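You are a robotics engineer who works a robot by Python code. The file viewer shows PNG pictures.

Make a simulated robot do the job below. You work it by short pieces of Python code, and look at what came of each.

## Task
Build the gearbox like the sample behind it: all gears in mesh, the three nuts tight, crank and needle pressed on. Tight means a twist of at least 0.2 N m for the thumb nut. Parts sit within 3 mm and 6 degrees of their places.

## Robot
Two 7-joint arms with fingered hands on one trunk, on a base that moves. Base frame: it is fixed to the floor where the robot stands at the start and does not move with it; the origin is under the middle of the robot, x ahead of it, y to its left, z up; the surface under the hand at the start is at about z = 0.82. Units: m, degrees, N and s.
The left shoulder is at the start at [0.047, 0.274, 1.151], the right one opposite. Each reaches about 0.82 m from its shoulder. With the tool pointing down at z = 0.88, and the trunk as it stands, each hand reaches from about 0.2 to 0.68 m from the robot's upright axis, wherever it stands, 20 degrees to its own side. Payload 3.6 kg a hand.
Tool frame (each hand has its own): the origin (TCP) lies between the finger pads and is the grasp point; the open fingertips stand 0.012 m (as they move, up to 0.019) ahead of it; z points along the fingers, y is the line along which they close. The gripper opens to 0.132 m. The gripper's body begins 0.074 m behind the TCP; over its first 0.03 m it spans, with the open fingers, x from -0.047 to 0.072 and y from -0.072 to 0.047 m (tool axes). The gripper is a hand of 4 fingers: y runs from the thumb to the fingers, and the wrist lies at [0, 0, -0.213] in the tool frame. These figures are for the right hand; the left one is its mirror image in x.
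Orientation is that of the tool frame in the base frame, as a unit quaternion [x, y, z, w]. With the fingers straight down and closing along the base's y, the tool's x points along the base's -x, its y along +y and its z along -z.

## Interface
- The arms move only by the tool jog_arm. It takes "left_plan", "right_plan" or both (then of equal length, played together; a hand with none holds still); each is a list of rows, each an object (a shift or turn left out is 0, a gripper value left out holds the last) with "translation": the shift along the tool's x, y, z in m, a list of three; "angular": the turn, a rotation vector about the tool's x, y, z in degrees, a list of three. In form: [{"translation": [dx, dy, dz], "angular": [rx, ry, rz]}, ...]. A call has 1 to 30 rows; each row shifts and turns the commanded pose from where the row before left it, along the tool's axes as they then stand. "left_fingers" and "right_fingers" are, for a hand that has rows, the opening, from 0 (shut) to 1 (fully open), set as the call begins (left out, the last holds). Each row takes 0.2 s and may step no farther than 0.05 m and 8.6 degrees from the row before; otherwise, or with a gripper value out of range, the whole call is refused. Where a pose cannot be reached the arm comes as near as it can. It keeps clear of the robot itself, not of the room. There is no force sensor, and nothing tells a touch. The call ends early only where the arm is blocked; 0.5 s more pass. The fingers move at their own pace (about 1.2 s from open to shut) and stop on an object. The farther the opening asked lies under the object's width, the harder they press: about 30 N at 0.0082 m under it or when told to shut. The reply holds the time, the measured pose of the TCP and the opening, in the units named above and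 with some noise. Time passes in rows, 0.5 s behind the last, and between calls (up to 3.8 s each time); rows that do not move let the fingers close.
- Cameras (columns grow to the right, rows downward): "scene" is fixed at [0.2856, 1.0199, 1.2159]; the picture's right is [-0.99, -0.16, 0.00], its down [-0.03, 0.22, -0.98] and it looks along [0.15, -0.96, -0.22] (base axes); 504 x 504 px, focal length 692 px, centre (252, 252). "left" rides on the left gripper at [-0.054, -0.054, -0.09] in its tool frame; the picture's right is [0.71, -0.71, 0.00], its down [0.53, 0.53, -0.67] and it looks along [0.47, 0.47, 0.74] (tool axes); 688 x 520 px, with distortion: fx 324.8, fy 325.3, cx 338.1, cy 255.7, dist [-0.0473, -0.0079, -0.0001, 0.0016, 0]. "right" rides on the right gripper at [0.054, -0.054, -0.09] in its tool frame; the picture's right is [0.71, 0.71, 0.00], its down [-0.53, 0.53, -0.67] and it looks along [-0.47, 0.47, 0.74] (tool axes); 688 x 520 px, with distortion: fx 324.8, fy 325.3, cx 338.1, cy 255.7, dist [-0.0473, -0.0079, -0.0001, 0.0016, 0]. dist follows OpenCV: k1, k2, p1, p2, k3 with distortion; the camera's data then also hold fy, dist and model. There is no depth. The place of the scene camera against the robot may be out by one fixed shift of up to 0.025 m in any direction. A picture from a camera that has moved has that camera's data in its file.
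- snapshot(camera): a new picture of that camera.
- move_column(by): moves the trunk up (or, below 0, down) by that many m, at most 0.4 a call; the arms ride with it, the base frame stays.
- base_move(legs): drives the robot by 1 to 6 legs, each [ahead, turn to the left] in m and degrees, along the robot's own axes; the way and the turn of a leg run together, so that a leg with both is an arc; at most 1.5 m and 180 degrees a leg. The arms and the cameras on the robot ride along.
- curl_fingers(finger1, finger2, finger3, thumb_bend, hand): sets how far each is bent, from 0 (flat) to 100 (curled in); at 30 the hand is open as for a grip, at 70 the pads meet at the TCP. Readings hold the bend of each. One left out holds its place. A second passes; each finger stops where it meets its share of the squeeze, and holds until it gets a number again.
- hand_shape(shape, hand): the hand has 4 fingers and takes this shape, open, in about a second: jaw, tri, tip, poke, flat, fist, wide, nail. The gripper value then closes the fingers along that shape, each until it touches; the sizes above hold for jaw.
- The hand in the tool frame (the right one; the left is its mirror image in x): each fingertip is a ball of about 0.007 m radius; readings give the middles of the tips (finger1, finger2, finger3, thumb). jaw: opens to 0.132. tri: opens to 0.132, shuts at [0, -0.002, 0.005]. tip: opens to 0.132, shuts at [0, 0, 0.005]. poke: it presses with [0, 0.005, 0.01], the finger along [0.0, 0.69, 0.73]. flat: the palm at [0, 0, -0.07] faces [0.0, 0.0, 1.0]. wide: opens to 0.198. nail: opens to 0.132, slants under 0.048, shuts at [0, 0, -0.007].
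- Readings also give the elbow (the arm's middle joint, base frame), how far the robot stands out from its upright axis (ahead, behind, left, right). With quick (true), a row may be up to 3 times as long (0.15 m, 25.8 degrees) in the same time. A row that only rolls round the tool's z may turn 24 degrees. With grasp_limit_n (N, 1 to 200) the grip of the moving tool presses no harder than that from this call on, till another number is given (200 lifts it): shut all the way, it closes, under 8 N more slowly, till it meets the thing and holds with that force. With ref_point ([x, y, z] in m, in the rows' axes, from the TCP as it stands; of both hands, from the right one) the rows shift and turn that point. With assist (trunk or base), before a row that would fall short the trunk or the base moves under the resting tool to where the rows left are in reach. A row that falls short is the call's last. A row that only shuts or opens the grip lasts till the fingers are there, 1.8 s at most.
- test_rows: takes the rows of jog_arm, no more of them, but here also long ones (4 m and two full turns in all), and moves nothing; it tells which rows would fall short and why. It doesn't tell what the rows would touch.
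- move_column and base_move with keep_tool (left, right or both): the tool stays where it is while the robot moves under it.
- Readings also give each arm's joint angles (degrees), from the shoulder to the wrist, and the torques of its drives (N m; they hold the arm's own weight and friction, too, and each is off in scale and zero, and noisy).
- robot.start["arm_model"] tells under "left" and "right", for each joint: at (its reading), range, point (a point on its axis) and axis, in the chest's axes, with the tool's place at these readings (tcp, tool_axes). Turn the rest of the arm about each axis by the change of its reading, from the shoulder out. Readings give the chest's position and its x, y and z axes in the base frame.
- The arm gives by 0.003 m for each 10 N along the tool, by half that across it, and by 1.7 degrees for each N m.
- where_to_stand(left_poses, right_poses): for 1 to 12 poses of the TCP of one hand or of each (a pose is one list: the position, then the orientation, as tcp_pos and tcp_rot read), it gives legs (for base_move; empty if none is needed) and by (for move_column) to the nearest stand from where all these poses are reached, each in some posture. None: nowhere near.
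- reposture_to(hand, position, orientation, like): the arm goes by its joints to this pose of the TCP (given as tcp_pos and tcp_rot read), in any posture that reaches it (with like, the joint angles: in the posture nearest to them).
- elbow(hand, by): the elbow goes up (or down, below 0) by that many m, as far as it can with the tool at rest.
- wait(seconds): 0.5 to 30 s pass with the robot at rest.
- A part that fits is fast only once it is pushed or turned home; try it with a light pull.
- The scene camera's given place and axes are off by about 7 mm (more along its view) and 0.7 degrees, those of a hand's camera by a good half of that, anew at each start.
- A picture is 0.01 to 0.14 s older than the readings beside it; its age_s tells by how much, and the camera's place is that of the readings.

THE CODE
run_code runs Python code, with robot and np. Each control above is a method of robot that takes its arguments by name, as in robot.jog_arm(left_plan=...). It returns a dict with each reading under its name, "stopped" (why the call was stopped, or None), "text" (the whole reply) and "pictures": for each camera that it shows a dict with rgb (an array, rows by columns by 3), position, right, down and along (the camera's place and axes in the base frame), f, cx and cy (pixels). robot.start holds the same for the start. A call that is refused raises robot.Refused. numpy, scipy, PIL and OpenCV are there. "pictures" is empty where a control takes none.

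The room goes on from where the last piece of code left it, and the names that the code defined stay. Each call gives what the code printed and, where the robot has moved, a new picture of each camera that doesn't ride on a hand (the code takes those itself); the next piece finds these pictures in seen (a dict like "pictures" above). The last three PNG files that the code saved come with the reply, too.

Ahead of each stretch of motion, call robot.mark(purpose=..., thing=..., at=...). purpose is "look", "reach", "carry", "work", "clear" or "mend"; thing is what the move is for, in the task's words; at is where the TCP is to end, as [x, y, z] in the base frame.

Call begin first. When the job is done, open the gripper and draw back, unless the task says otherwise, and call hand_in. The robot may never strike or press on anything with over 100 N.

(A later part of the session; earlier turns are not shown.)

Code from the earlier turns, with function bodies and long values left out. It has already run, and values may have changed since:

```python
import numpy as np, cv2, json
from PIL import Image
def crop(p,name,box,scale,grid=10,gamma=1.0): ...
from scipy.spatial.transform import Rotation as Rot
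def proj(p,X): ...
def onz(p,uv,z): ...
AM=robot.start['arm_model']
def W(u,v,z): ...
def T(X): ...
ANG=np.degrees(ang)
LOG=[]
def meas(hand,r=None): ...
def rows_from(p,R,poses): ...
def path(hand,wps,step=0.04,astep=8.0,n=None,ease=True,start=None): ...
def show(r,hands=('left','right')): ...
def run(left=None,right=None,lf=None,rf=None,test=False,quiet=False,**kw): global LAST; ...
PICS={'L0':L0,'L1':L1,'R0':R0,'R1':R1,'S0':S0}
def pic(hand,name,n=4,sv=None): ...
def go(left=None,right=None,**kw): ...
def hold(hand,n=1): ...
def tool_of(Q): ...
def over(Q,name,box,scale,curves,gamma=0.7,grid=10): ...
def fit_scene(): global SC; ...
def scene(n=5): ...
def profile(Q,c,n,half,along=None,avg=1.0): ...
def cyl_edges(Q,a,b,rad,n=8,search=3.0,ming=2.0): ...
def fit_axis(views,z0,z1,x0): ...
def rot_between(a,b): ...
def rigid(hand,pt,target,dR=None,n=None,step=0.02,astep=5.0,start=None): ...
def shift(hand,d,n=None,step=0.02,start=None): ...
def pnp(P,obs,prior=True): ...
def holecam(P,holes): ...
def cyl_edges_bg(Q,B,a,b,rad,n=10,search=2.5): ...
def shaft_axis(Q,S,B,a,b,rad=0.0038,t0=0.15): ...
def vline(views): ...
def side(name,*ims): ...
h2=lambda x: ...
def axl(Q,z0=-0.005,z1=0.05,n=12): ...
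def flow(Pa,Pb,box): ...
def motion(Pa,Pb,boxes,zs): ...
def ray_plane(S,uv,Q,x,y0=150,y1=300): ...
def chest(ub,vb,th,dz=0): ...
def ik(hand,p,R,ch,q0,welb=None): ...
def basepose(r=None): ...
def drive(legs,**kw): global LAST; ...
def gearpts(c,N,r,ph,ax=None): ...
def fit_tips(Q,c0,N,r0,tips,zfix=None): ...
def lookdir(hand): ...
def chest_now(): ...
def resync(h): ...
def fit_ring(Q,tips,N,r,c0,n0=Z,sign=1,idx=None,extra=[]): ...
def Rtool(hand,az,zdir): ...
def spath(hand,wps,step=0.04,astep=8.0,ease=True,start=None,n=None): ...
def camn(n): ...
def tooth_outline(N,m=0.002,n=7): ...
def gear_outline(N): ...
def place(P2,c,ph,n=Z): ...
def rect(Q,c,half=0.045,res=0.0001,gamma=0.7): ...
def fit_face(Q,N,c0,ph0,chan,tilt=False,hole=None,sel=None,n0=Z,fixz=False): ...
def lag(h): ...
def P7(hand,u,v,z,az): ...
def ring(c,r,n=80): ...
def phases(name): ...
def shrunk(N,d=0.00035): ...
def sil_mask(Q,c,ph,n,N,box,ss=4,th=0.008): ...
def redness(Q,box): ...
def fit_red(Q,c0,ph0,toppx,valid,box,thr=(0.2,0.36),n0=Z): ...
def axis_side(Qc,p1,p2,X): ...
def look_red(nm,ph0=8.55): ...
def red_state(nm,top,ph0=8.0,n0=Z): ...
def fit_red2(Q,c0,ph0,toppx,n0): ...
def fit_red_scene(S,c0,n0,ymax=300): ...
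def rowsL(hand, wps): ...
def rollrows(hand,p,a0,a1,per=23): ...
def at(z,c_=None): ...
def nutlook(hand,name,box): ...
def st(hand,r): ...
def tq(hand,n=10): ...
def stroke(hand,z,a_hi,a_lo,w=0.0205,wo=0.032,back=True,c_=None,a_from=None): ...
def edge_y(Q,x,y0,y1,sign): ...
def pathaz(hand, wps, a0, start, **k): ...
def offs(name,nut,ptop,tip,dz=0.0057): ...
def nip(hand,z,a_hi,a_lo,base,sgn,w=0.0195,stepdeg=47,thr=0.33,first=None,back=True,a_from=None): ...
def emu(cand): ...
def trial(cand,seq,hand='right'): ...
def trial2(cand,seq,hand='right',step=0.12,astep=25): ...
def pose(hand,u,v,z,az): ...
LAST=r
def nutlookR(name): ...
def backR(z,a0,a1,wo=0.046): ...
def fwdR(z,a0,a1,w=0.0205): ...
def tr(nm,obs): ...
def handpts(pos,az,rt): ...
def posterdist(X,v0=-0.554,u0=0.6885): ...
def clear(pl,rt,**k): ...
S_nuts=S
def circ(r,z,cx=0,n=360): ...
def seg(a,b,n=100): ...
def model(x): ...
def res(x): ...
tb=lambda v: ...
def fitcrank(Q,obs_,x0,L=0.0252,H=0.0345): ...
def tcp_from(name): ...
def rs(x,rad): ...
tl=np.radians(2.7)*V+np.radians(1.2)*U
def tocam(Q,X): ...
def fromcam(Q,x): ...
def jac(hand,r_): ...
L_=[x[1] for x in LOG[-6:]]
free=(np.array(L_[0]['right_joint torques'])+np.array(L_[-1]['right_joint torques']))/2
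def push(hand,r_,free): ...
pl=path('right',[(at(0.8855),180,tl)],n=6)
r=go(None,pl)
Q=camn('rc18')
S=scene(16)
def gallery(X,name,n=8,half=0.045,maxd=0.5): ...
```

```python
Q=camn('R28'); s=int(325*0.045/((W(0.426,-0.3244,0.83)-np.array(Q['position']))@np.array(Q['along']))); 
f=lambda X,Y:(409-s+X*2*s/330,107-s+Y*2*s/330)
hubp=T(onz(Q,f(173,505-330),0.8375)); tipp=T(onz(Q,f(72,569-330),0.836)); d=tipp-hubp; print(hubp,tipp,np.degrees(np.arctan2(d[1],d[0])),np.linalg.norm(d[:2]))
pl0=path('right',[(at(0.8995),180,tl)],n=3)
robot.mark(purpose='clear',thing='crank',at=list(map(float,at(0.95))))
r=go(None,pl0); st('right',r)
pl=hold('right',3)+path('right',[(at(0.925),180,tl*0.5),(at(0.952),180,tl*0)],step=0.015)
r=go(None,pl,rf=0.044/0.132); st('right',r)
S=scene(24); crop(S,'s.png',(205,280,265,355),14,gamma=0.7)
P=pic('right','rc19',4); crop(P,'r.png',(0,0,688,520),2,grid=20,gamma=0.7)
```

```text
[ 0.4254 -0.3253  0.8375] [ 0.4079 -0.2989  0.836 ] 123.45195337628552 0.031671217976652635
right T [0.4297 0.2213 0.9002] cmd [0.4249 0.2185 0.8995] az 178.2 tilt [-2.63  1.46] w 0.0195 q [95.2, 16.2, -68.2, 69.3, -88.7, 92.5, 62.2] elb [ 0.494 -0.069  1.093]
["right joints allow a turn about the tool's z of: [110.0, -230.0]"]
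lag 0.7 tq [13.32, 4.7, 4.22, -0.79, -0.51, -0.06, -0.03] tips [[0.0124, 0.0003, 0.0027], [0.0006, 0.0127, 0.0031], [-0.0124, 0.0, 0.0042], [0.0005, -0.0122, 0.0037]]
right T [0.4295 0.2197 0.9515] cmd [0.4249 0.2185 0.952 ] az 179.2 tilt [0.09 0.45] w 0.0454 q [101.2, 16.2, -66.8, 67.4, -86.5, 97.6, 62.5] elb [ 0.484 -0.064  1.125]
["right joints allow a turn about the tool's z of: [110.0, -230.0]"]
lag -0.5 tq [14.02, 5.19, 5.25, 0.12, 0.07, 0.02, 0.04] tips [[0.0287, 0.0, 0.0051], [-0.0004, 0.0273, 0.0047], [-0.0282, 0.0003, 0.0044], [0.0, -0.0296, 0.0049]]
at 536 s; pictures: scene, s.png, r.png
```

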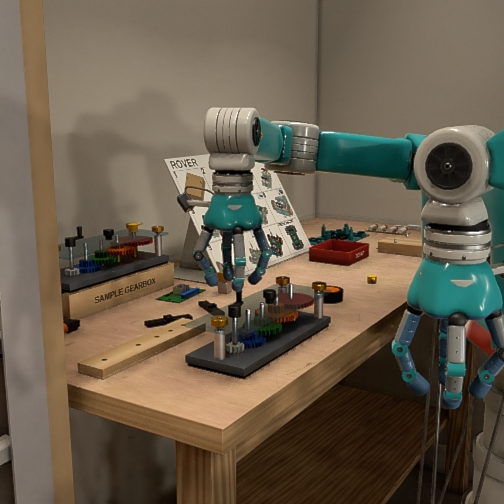

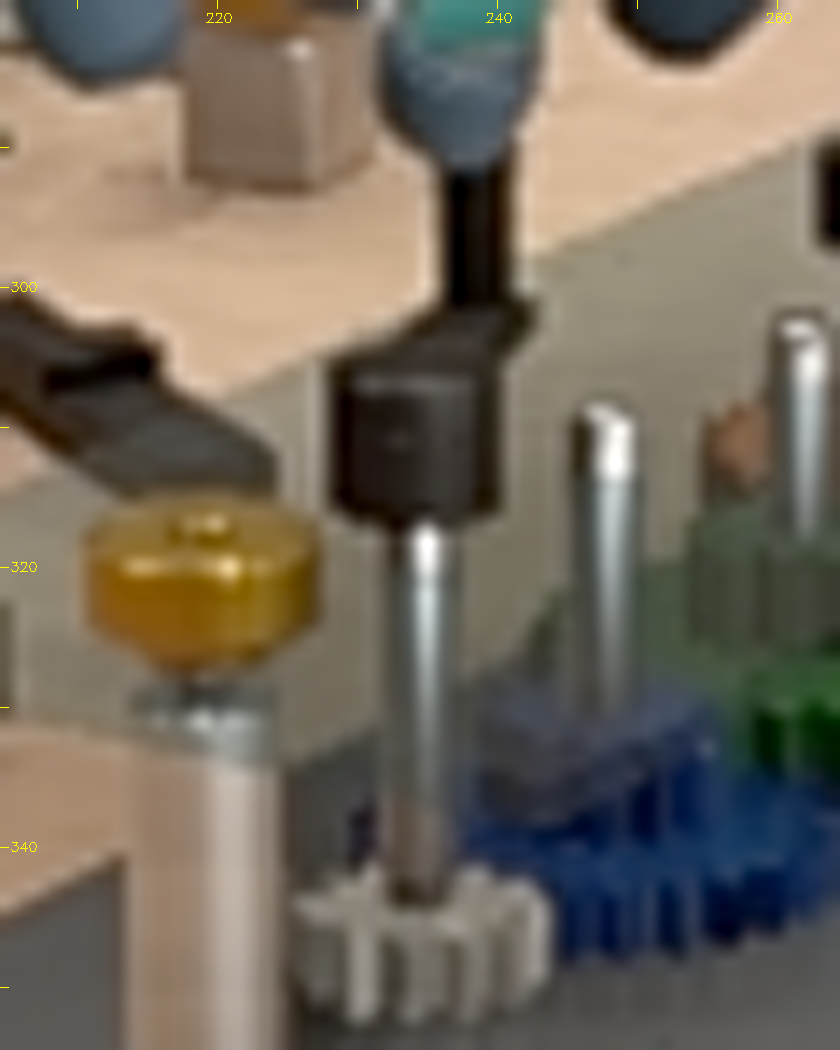

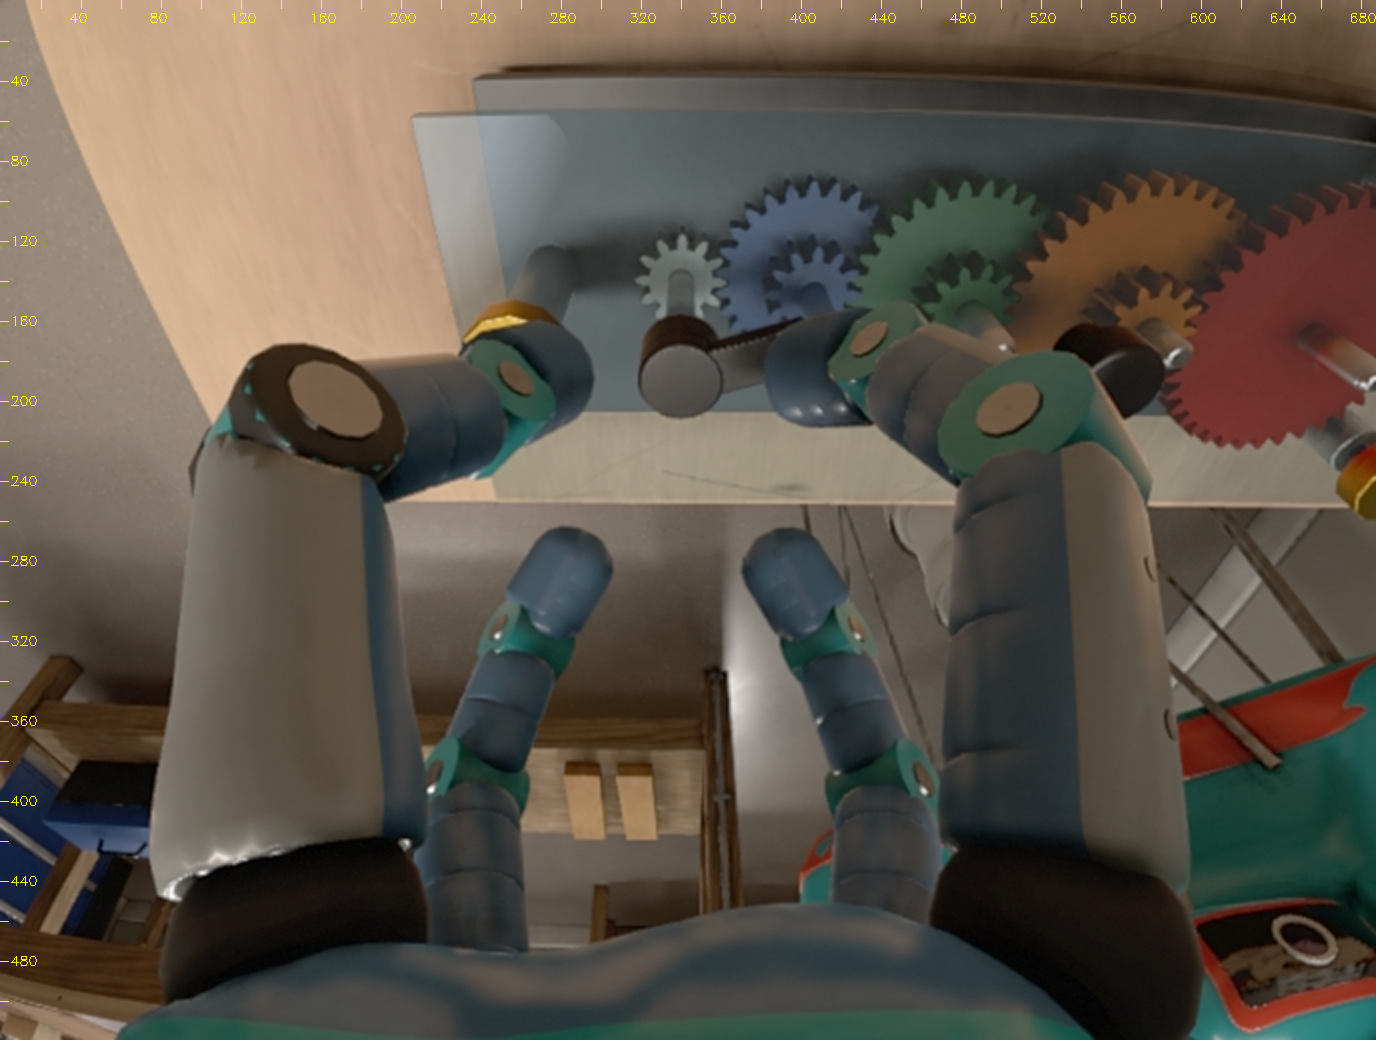

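```python
import inspect
Q=scene(5)
crop(Q,'s.png',(0,150,504,430),2,grid=20)
P=pic('right','n0',4,'r.png')
p,h=basepose(); print(T(p),h-ANG)
print(proj(Q,[W(0.4254,-0.325,0.8375),W(0.428,0.045,0.9067)]))
print(list(PICS.keys())[-30:])
```

```text
[ 0.0583 -0.0884  0.    ] 34.897190993183045
[[372.5066 276.9161]
 [290.7427 283.7805]]
['rn8', 'rn9_0', 'rn9_1', 'rn9_2', 'rn10', 'rn11', 'rn12', 'rn13', 'rn14', 'rn15', 'rc1', 'rc2', 'rc3', 'rc4', 'rc5', 'rc6', 'rc7', 'rc8', 'rc9', 'rc10', 'rc11', 'rc12', 'rc13', 'rc14', 'rc15', 'rc16', 'rc17', 'rc18', 'rc19', 'n0']
at 536 s; pictures: s.png, r.png
```

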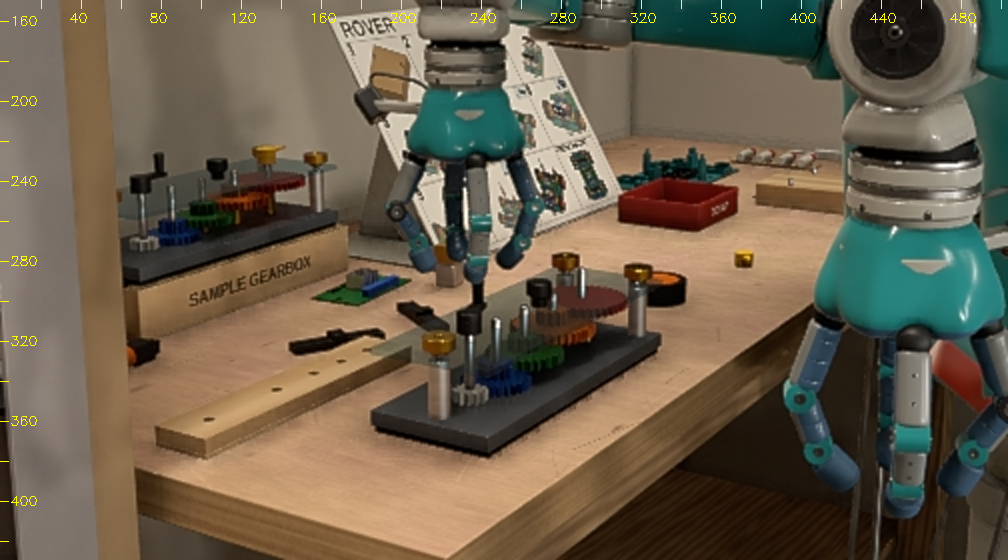

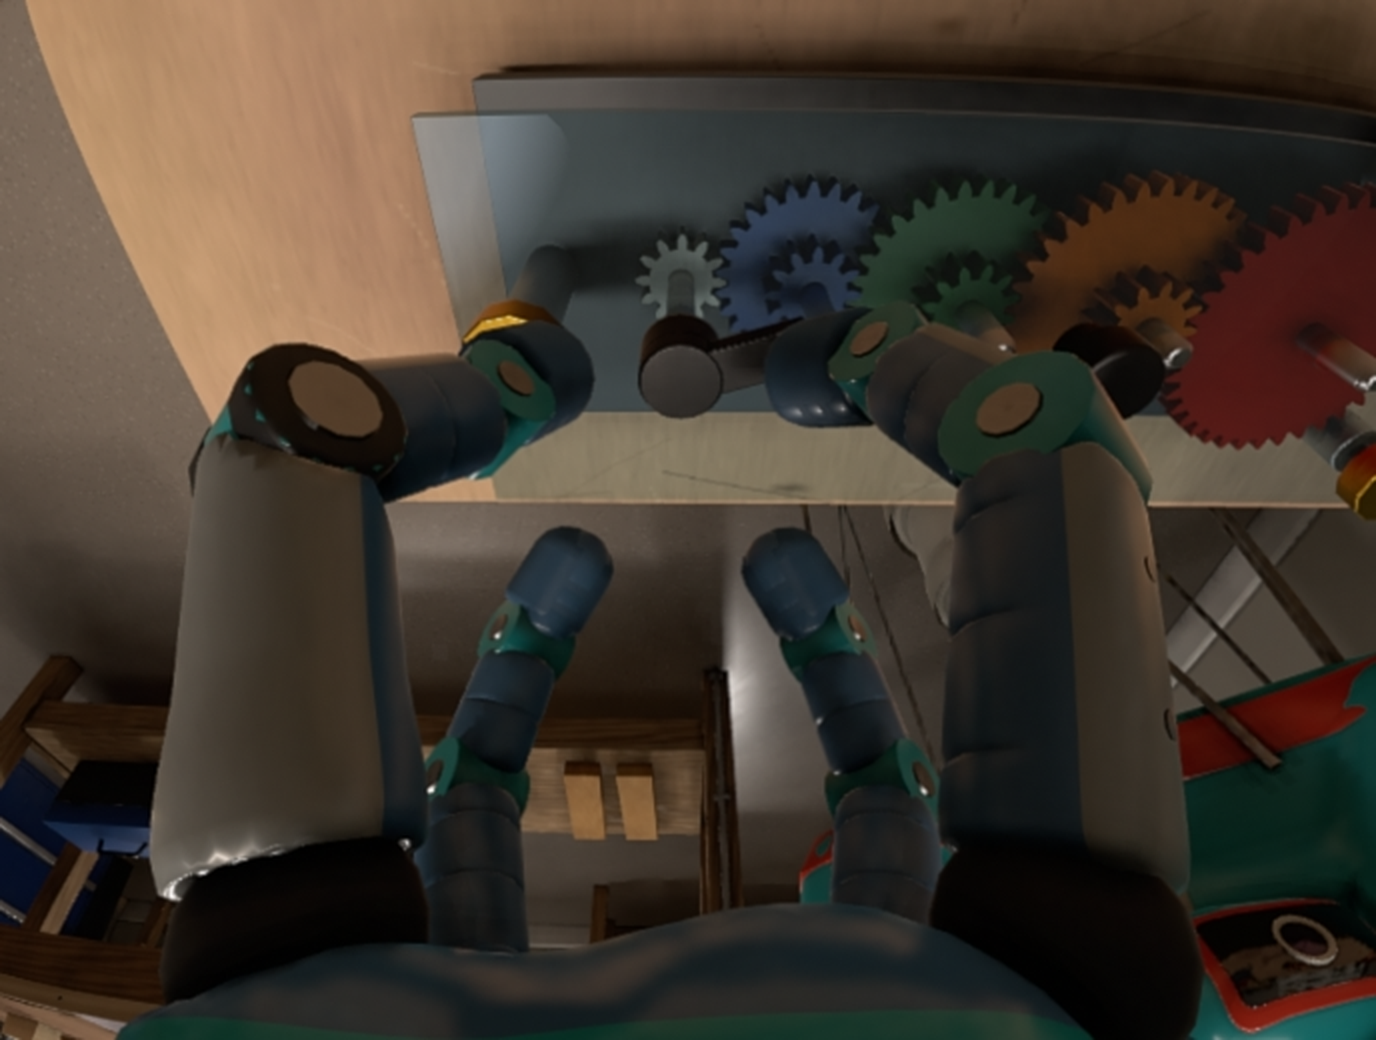

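```python
Q=scene(8)
crop(Q,'a.png',(205,205,275,255),14,grid=5,gamma=0.8)
crop(Q,'b.png',(350,262,395,292),20,grid=5,gamma=0.8)
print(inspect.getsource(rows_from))
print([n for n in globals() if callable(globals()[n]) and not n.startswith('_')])
```

```text
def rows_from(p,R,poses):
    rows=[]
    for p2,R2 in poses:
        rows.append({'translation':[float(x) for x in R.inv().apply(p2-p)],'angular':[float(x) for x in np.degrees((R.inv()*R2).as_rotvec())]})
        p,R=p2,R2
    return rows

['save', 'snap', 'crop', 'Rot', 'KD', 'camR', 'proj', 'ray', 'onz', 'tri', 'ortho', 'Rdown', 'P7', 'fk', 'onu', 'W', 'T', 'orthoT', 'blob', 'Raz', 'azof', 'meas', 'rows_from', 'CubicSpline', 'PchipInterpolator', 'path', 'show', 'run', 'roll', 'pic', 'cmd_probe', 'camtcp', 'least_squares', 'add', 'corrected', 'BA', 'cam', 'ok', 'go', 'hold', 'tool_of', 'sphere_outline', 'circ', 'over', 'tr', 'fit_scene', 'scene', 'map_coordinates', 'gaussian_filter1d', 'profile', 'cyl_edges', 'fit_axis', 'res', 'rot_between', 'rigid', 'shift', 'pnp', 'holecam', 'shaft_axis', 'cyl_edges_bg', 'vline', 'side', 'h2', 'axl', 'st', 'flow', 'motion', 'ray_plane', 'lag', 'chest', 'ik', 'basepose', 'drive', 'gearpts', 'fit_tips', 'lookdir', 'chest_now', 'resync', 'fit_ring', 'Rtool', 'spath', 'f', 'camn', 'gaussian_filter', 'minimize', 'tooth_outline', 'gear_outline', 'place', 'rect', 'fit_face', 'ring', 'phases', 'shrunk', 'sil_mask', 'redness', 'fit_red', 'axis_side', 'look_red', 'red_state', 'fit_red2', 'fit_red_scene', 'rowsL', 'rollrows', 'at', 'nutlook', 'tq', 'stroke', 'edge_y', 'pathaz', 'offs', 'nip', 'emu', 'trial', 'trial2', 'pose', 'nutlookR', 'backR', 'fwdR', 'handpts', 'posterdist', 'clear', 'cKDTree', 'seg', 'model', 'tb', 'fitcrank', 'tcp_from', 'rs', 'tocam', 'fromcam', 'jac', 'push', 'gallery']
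at 536 s; pictures: a.png, b.png
```

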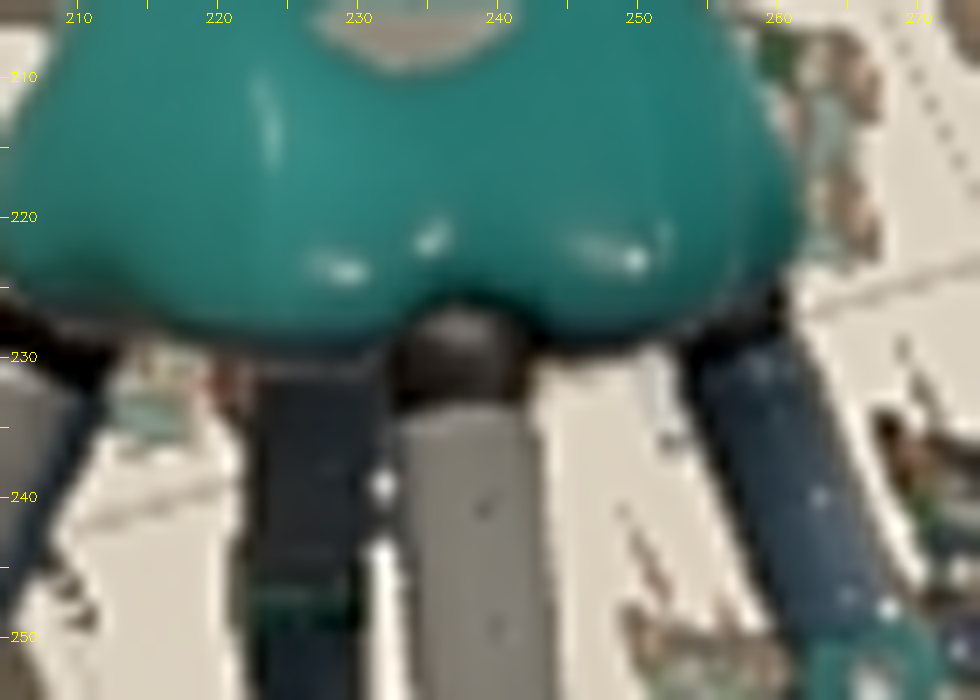

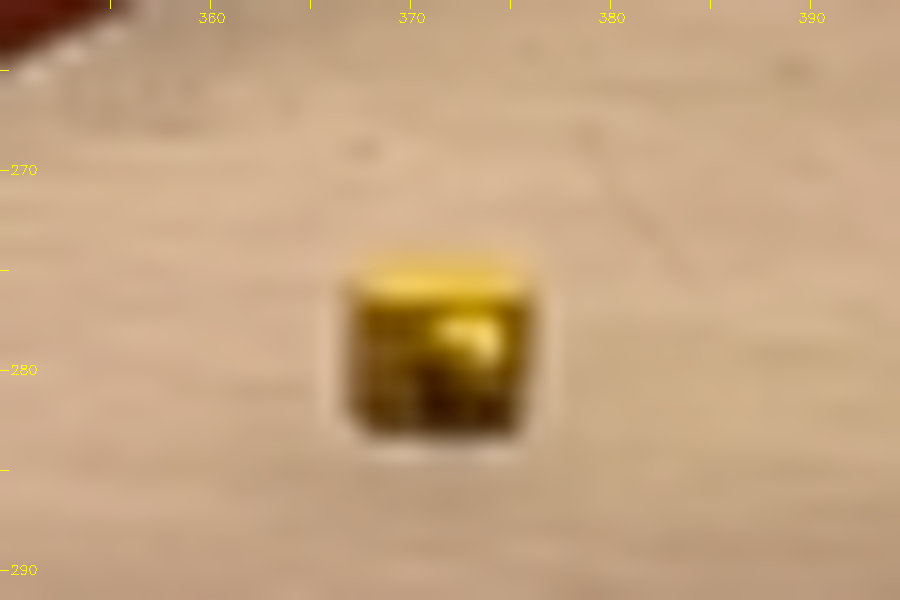

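```python
crop(Q,'a.png',(56,210,176,280),9,grid=5,gamma=0.8)
```

```text
at 536 s; pictures: a.png
```

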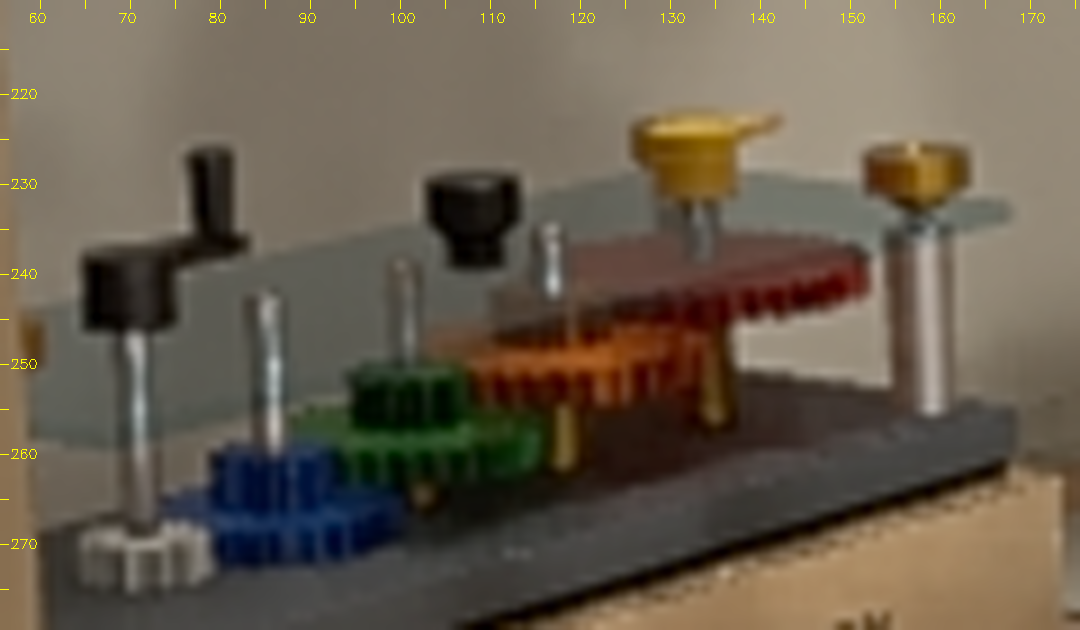

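```python
p0,h0=basepose(); hv=np.array([np.cos(np.radians(h0)),np.sin(np.radians(h0)),0])
for back in (0.10,0.11,0.13):
    d=hv*back
    N=W(0.4254,-0.325,0.93)
    a=path('right',[(W(0.47,0.10,0.975),190),(W(0.53,-0.10,0.96),205),(N+d,213.5)])
    b=path('right',[(N+d+[0,0,-0.097],213.5)],start=a[-1])
    c_=path('right',[(N+d+[0,0,0.0],230),(W(0.43,-0.15,0.95)+d,300),(W(0.428,0.045,0.94)+d,360)],start=b[-1])
    print(back,len(a),len(b),len(c_))
    ch=chest_now(); q=np.array(LAST['right_joint angles'])
    for i,(p,R) in enumerate(a+b+c_):
        q,e,el=ik('right',p,R,ch,q)
        if i in (len(a)-1,len(a+b)-1,len(a+b+c_)-1) or e>0.5: print(i,T(p),q.round(),round(e,2),el.round(3))
print(AM['right']['range'])
```

```text
0.1 14 4 20
13 [ 0.5074 -0.2678  0.93  ] [ 64. 120. -57. 142. -70.  76.  -3.] 0.0 [ 0.408 -0.533  1.201]
17 [ 0.5074 -0.2678  0.833 ] [ 53. 112. -66. 143. -90.  64.   4.] 0.0 [ 0.446 -0.521  1.171]
37 [0.51   0.1022 0.94  ] [  90.   39.  -63.   91.  -87.  100. -119.] 0.0 [ 0.56  -0.178  1.102]
0.11 14 4 20
13 [ 0.5156 -0.2621  0.93  ] [ 63. 117. -56. 140. -70.  78.  -3.] 0.0 [ 0.419 -0.53   1.196]
17 [ 0.5156 -0.2621  0.833 ] [ 53. 110. -65. 141. -90.  66.   4.] 0.0 [ 0.453 -0.518  1.165]
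37 [0.5182 0.1079 0.94  ] [  90.   38.  -62.   89.  -88.  100. -121.] 0.0 [ 0.558 -0.174  1.101]
0.13 14 4 20
13 [ 0.532  -0.2506  0.93  ] [ 63. 113. -54. 136. -72.  80.  -2.] 0.0 [ 0.438 -0.521  1.185]
17 [ 0.532  -0.2506  0.833 ] [ 53. 106. -63. 137. -89.  68.   4.] 0.0 [ 0.466 -0.511  1.153]
37 [0.5346 0.1194 0.94  ] [  90.   36.  -62.   83.  -89.  100. -125.] 0.0 [ 0.555 -0.165  1.1  ]
[[-66.0, 170.0], [-23.0, 147.0], [-147.0, 147.0], [2.0, 144.0], [-164.0, 164.0], [-115.0, 115.0], [-172.0, 172.0]]
at 536 s; pictures: none, as the robot has not moved
```

```python
back=0.12; d=hv*back
NP=(0.4254,-0.325)
robot.mark(purpose='reach',thing='needle',at=[float(x) for x in W(NP[0],NP[1],0.90)])
a=path('right',[(W(0.445,0.18,0.972),183),(W(0.50,0.0,0.975),196),(W(NP[0]-0.003,NP[1]-0.001,0.90)+d,213.5)],step=0.045)
print(len(a))
r=go(right=a)
r=drive([[-back,0]])
resync('right'); show(r,['right'])
P=pic('right','n1',5,'r.png')
```

```text
13
right T [ 0.5209 -0.2575  0.8984] cmd [ 0.5208 -0.2573  0.9   ] az 212.8 tilt [-0.03  0.34] w 0.0454 q [57.6, 114.3, -56.2, 139.7, -76.2, 73.2, -0.6] elb [ 0.432 -0.524  1.188]
["right joints allow a turn about the tool's z of: [170.0, -170.0]"]
base [-0.0414 -0.1567] 35.3 t 540.5
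left T [-0.0511  0.3445  0.9376] cmd [-0.0525  0.3469  0.94  ] az 66.3 tilt [-0.36  0.03] w 0.0373 q [63.0, 117.8, -55.0, 136.6, -69.2, 79.1, -156.7] elb [-0.331  0.331  1.198]
right T [ 0.4202 -0.3276  0.8992] cmd [ 0.4221 -0.3224  0.9   ] az 212.8 tilt [0.09 0.24] w 0.0454 q [57.6, 114.2, -56.2, 139.6, -76.2, 73.3, -0.4] elb [ 0.332 -0.596  1.187]
right T [ 0.4202 -0.3276  0.8992] cmd [ 0.4202 -0.3276  0.9   ] az 212.8 tilt [0.09 0.24] w 0.0454 q [57.6, 114.2, -56.2, 139.6, -76.2, 73.3, -0.4] elb [ 0.332 -0.596  1.187]
at 540 s; pictures: scene, r.png
```

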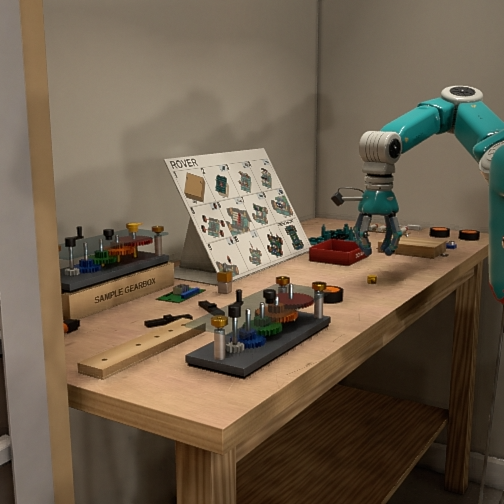

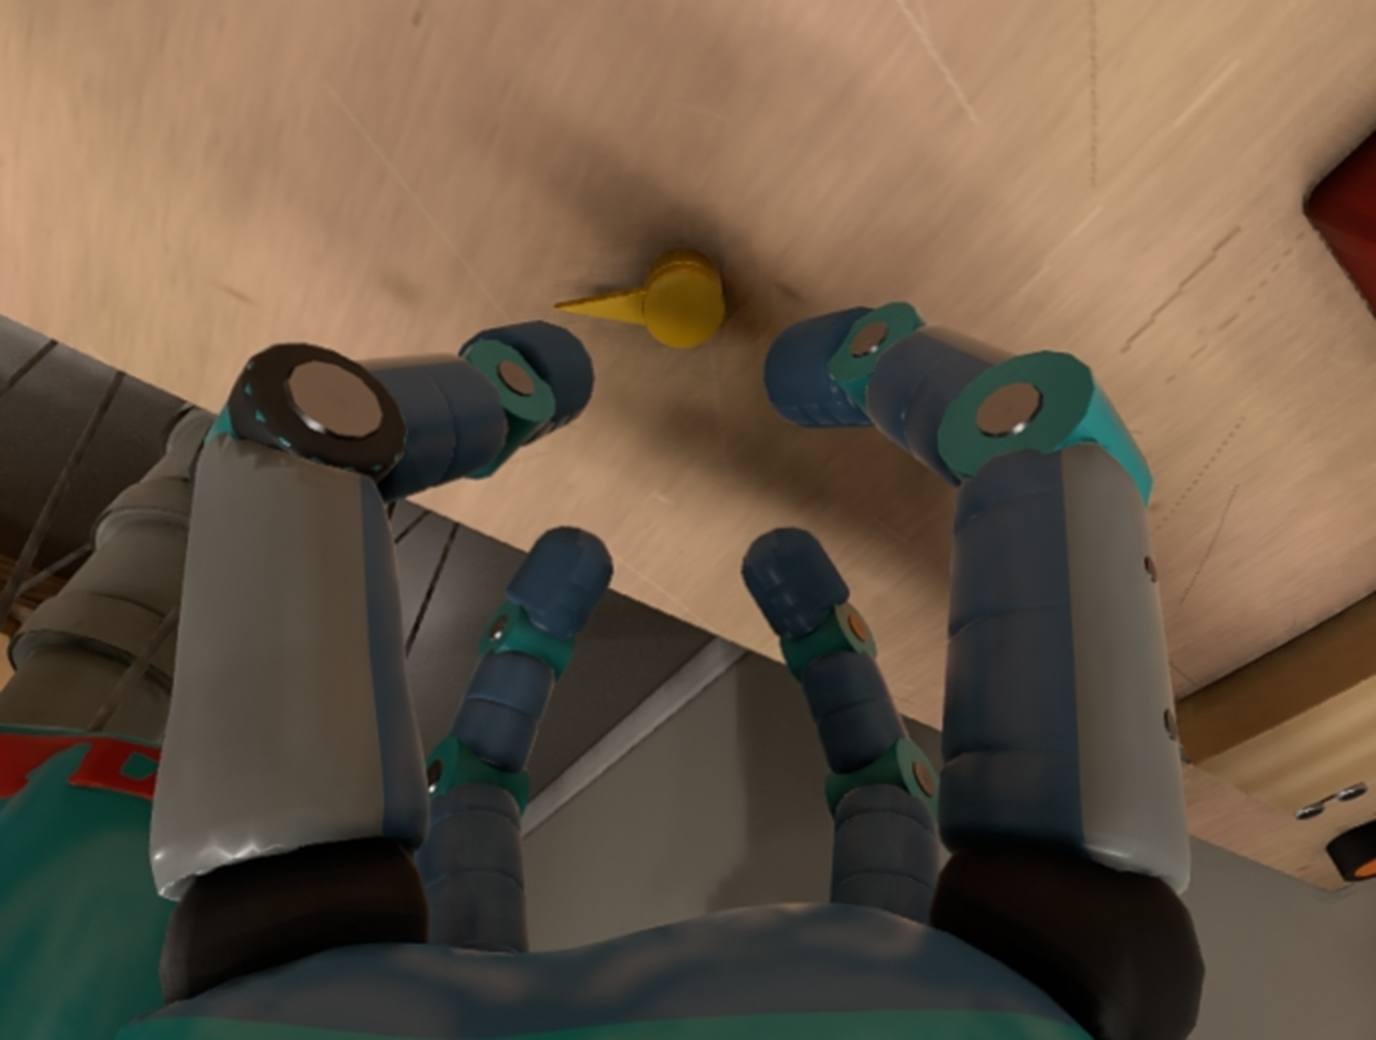

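```python
C=camn('n1')
def wc(u,v,z,r,n=90):
    a=np.linspace(0,2*np.pi,n); return np.array([W(u+r*np.cos(t),v+r*np.sin(t),z) for t in a])
crop(C,'a.png',(265,110,385,190),10,grid=5,gamma=0.7)
print(T(onz(C,[342.5,153.5],0.8375)),T(onz(C,[278,153.5],0.8375)))
Q=scene(8); crop(Q,'b.png',(350,262,395,292),20,grid=5,gamma=0.8)
```

```text
[ 0.4269 -0.3264  0.8375] [ 0.4095 -0.2995  0.8375]
at 540 s; pictures: a.png, b.png
```

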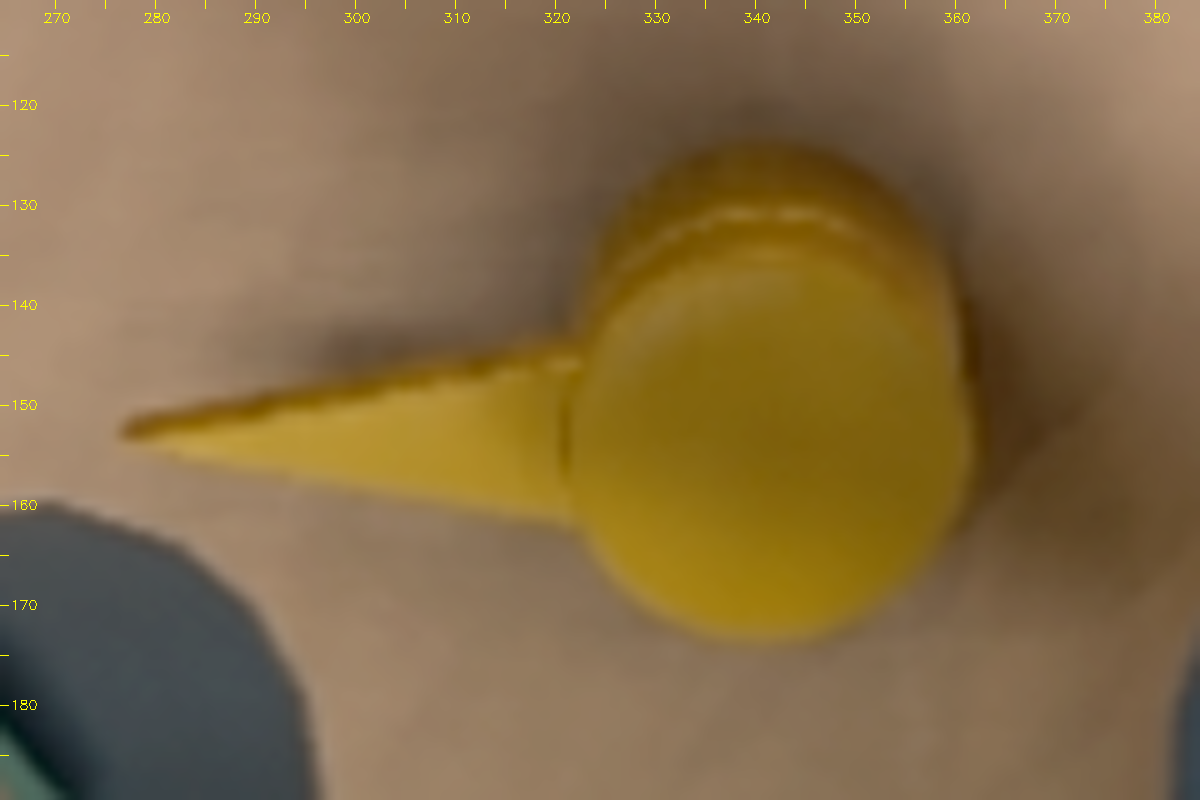

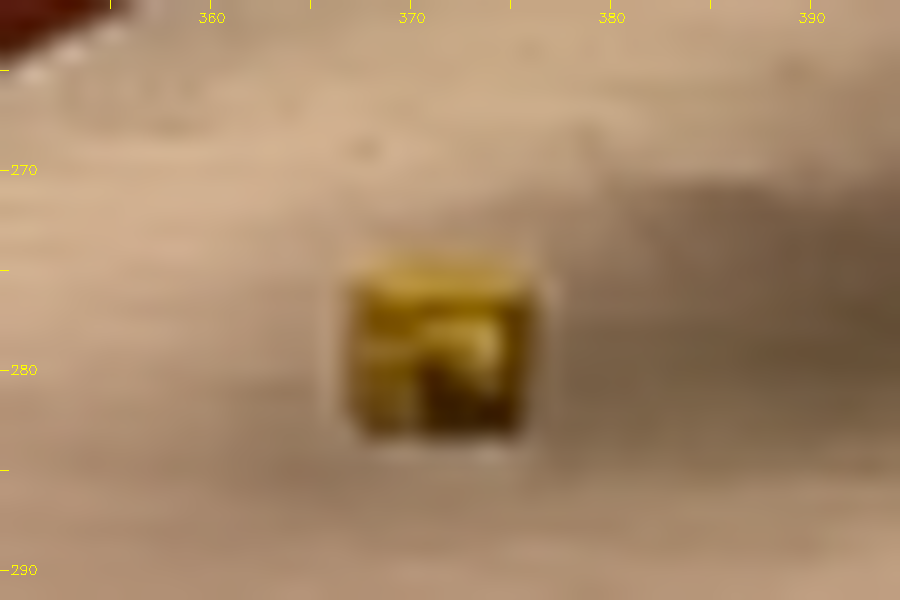

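```python
n=T(onz(C,[341.4,153.8],0.8375)); print(n)
tp=T(onz(C,[277,153.3],0.8345)); print(tp, np.degrees(np.arctan2(*(tp-n)[[1,0]])),np.linalg.norm((tp-n)[:2]))
_=over(C,'a.png',(265,110,385,190),10,[wc(n[0],n[1],0.8375,0.01),(wc(n[0],n[1],0.8215,0.01),1),(wc(n[0],n[1],0.8315,0.01),2)],grid=5)
```

```text
[ 0.4265 -0.326   0.8375]
[ 0.4079 -0.2993  0.8345] 124.78863047527224 0.03259138850978556
at 540 s; pictures: a.png
```

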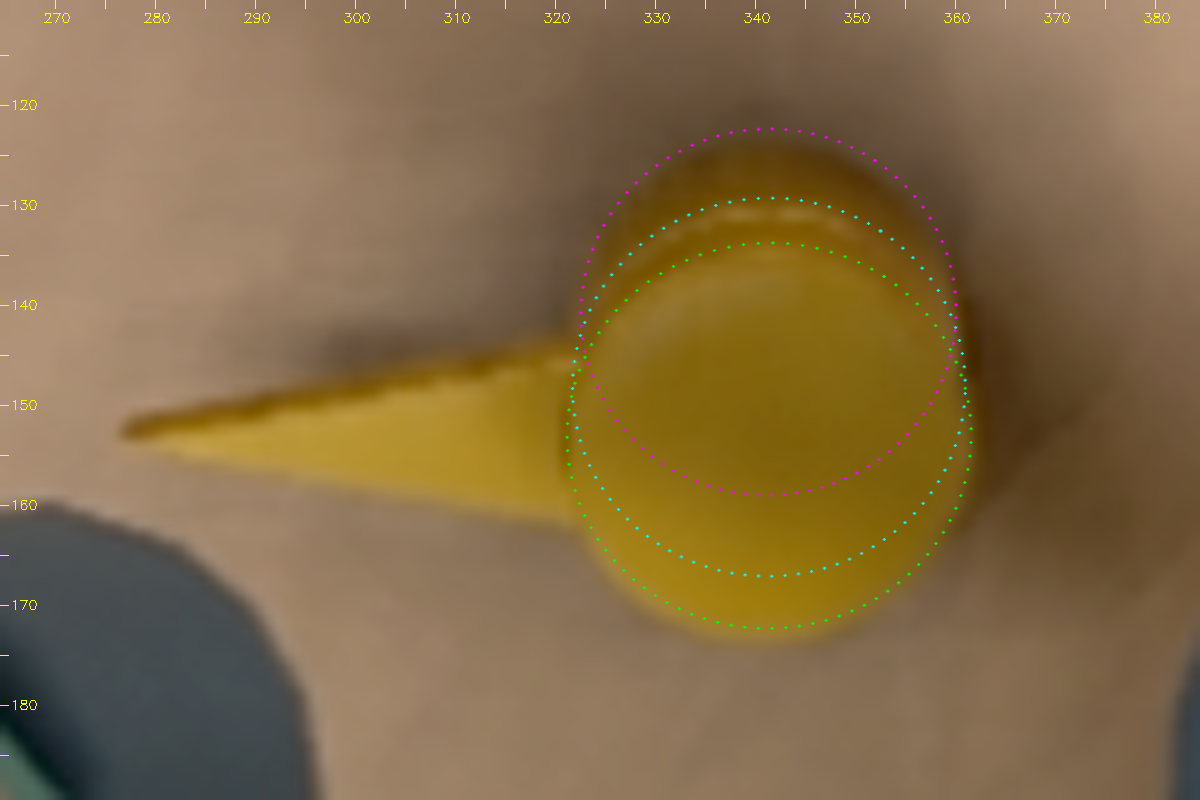

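```python
c=(0.4264,-0.3262)
robot.mark(purpose='reach',thing='needle',at=[float(x) for x in at(0.8345)])
a=path('right',[(at(0.872),214.3),(at(0.8345),214.3)],step=0.016)
print(len(a))
r=go(right=a); st('right',r)
P=pic('right','n2',5)
C=camn('n2')
m=T(meas('right')[0])
_=over(C,'r.png',(220,160,460,340),5,[wc(m[0],m[1],0.8375,0.01),(wc(m[0],m[1],0.8215,0.01),1)],grid=10)
```

```text
6
right T [ 0.4269 -0.3255  0.8336] cmd [ 0.4264 -0.3262  0.8345] az 214.1 tilt [-0.14  0.22] w 0.0454 q [50.0, 107.5, -61.1, 138.4, -89.1, 67.0, 2.6] elb [ 0.361 -0.582  1.159]
["right joints allow a turn about the tool's z of: [170.0, -170.0]"]
lag -0.9 tq [4.25, 7.11, 4.13, 0.51, 0.2, -0.05, 0.05] tips [[0.0287, 0.0, 0.0051], [-0.0004, 0.0273, 0.0047], [-0.0282, 0.0003, 0.0044], [0.0, -0.0296, 0.0049]]
at 542 s; pictures: scene, r.png
```

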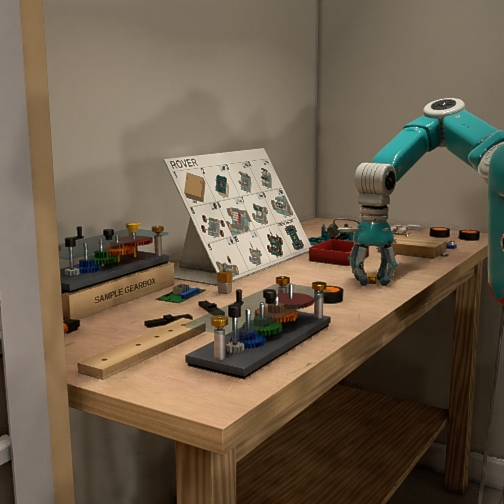

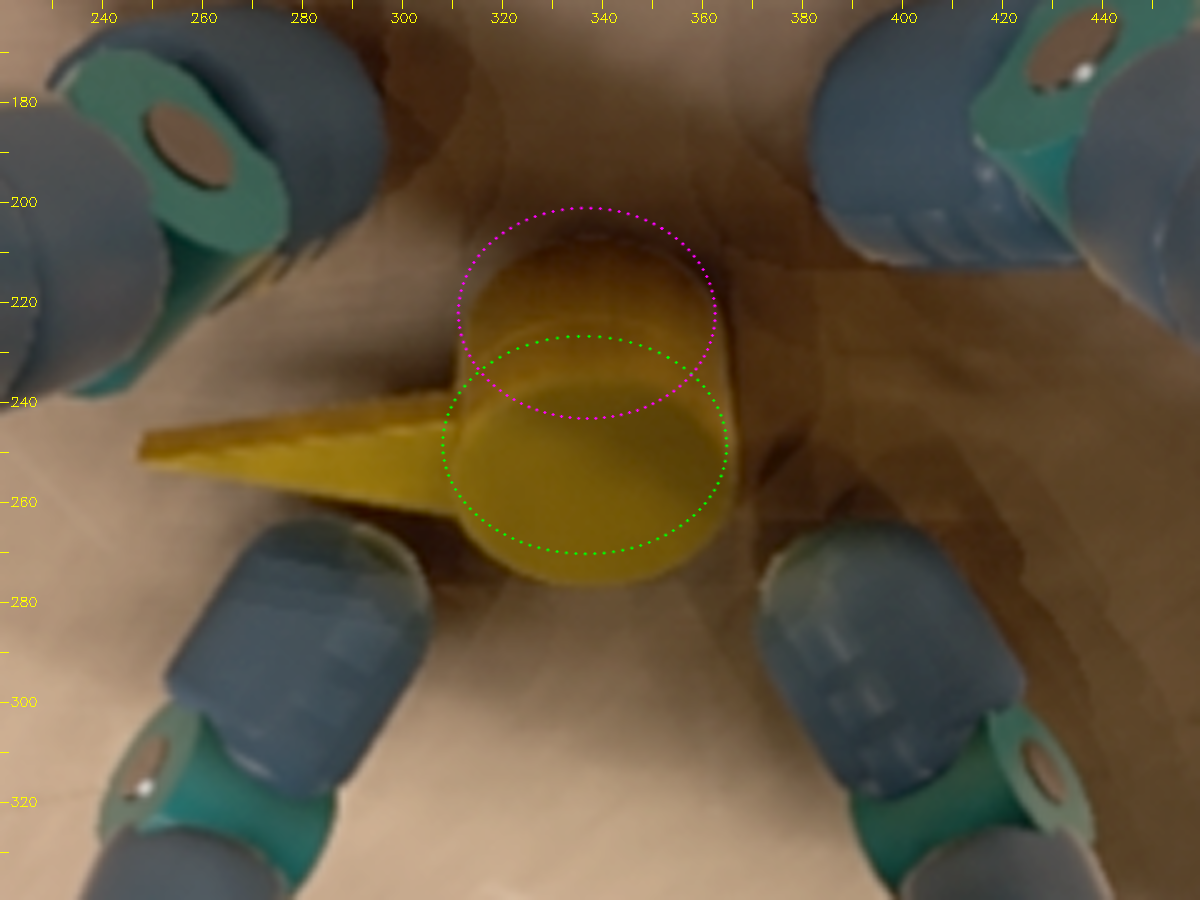

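```python
r=run(right=hold('right',3),rf=0.0125/0.132); st('right',r)
P=pic('right','n3',5)
C=camn('n3')
crop(C,'r.png',(220,160,460,340),5,grid=10,gamma=0.7)
Q=scene(8); crop(Q,'b.png',(340,250,410,295),14,grid=5,gamma=0.8)
```

```text
right T [ 0.4267 -0.3254  0.8332] cmd [ 0.4264 -0.3262  0.8345] az 214.0 tilt [-0.25  0.2 ] w 0.0217 q [49.9, 107.5, -61.2, 138.5, -89.2, 66.9, 2.6] elb [ 0.361 -0.582  1.159]
["right joints allow a turn about the tool's z of: [170.0, -170.0]"]
lag -1.3 tq [4.62, 7.42, 4.61, -0.32, 0.06, -0.03, 0.01] tips [[0.0129, -0.0003, 0.0019], [0.0003, 0.0118, 0.0027], [-0.0132, -0.0001, 0.0032], [0.0003, -0.0135, 0.0034]]
at 543 s; pictures: scene, r.png, b.png
```

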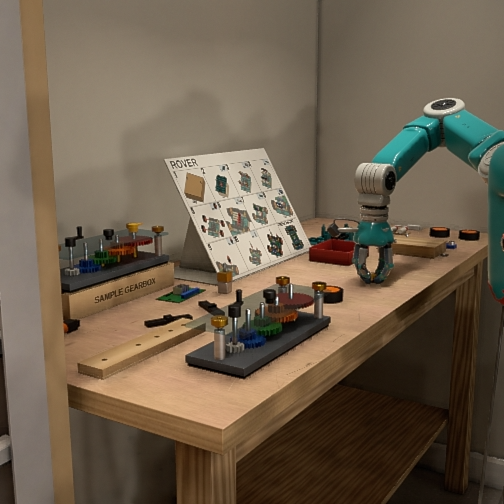

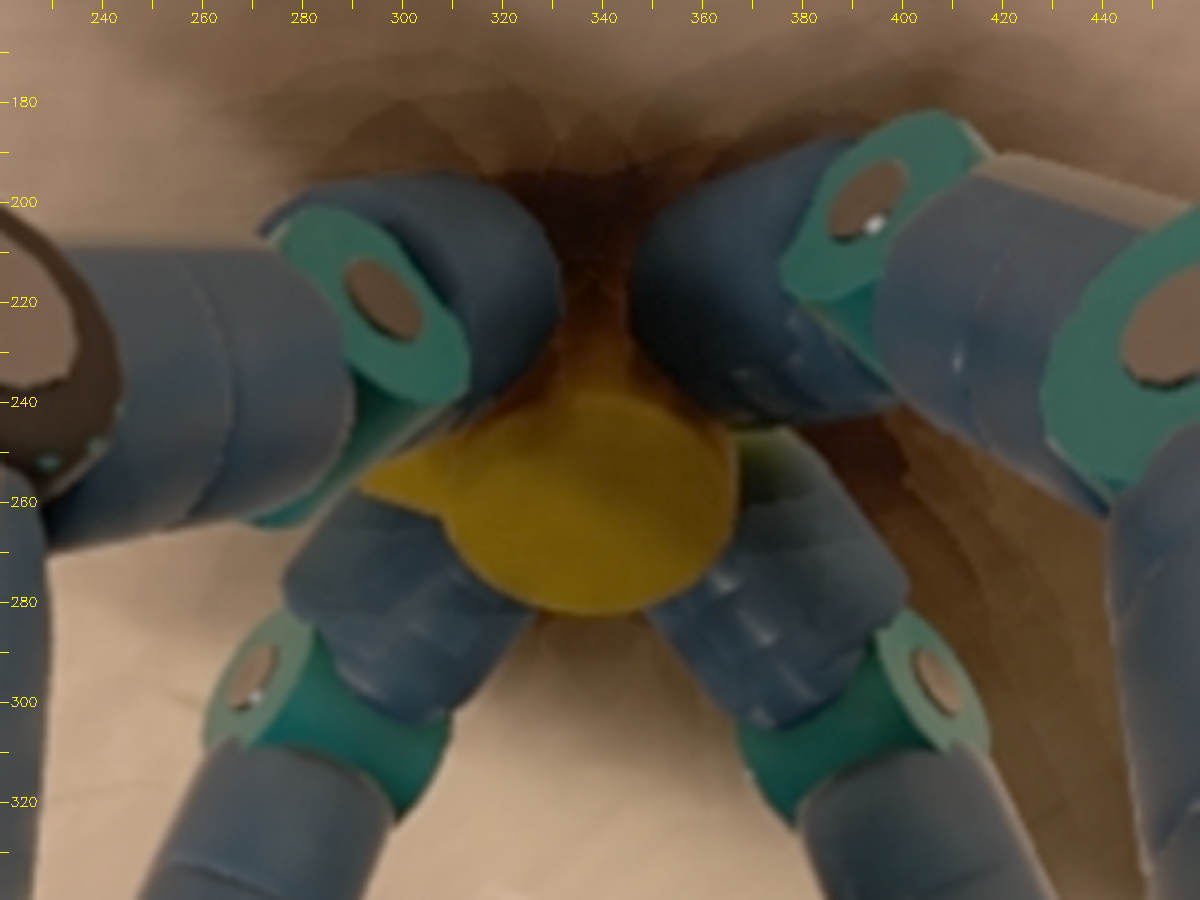

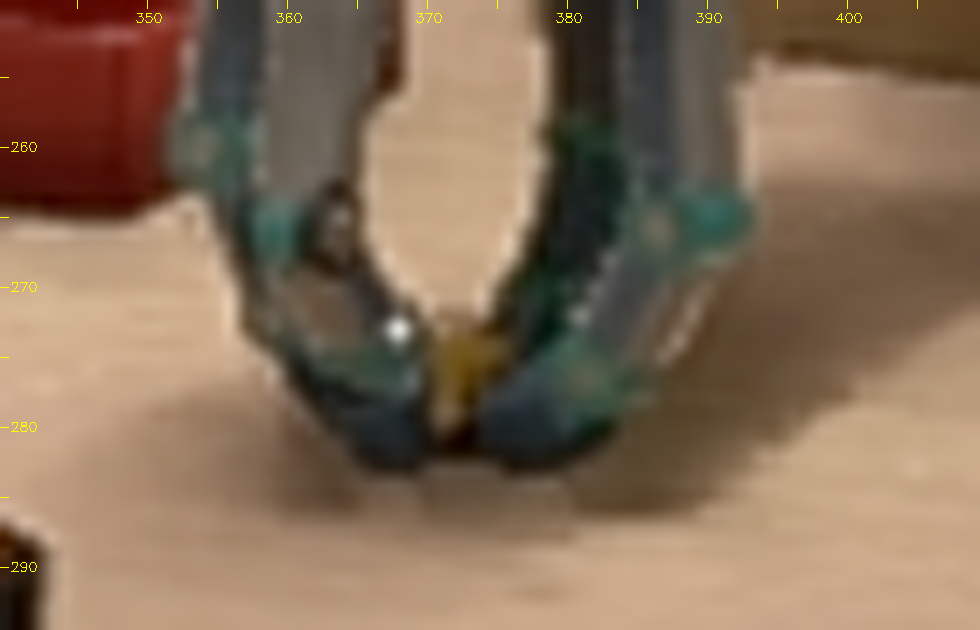

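```python
c=(0.428,0.045)
robot.mark(purpose='carry',thing='needle',at=[float(x) for x in at(0.935)])
a=path('right',[(W(0.4268,-0.3245,0.862),216),(W(0.432,-0.26,0.925),245),(W(0.434,-0.10,0.958),312),(W(0.4285,0.025,0.948),356),(at(0.936),360)],step=0.04,astep=8.0)
print(len(a))
r=go(right=a); st('right',r)
P=pic('right','n4',5,'r.png')
Q=scene(8); SN4=Q; crop(Q,'b.png',(255,240,335,315),12,grid=5,gamma=0.8)
```

```text
20
right T [0.4301 0.0456 0.9358] cmd [0.428 0.045 0.936] az 0.7 tilt [0.22 0.54] w 0.022 q [89.3, 37.3, -62.6, 85.5, -89.4, 99.4, -123.9] elb [ 0.456 -0.242  1.1  ]
["right joints allow a turn about the tool's z of: [290.0, -40.0]"]
lag -0.2 tq [14.39, 3.7, 5.75, -0.19, 0.19, 0.11, -0.01] tips [[0.0129, -0.0003, 0.0019], [0.0003, 0.0118, 0.0027], [-0.0125, -0.0004, 0.0036], [0.0003, -0.0135, 0.0034]]
at 548 s; pictures: scene, r.png, b.png
```

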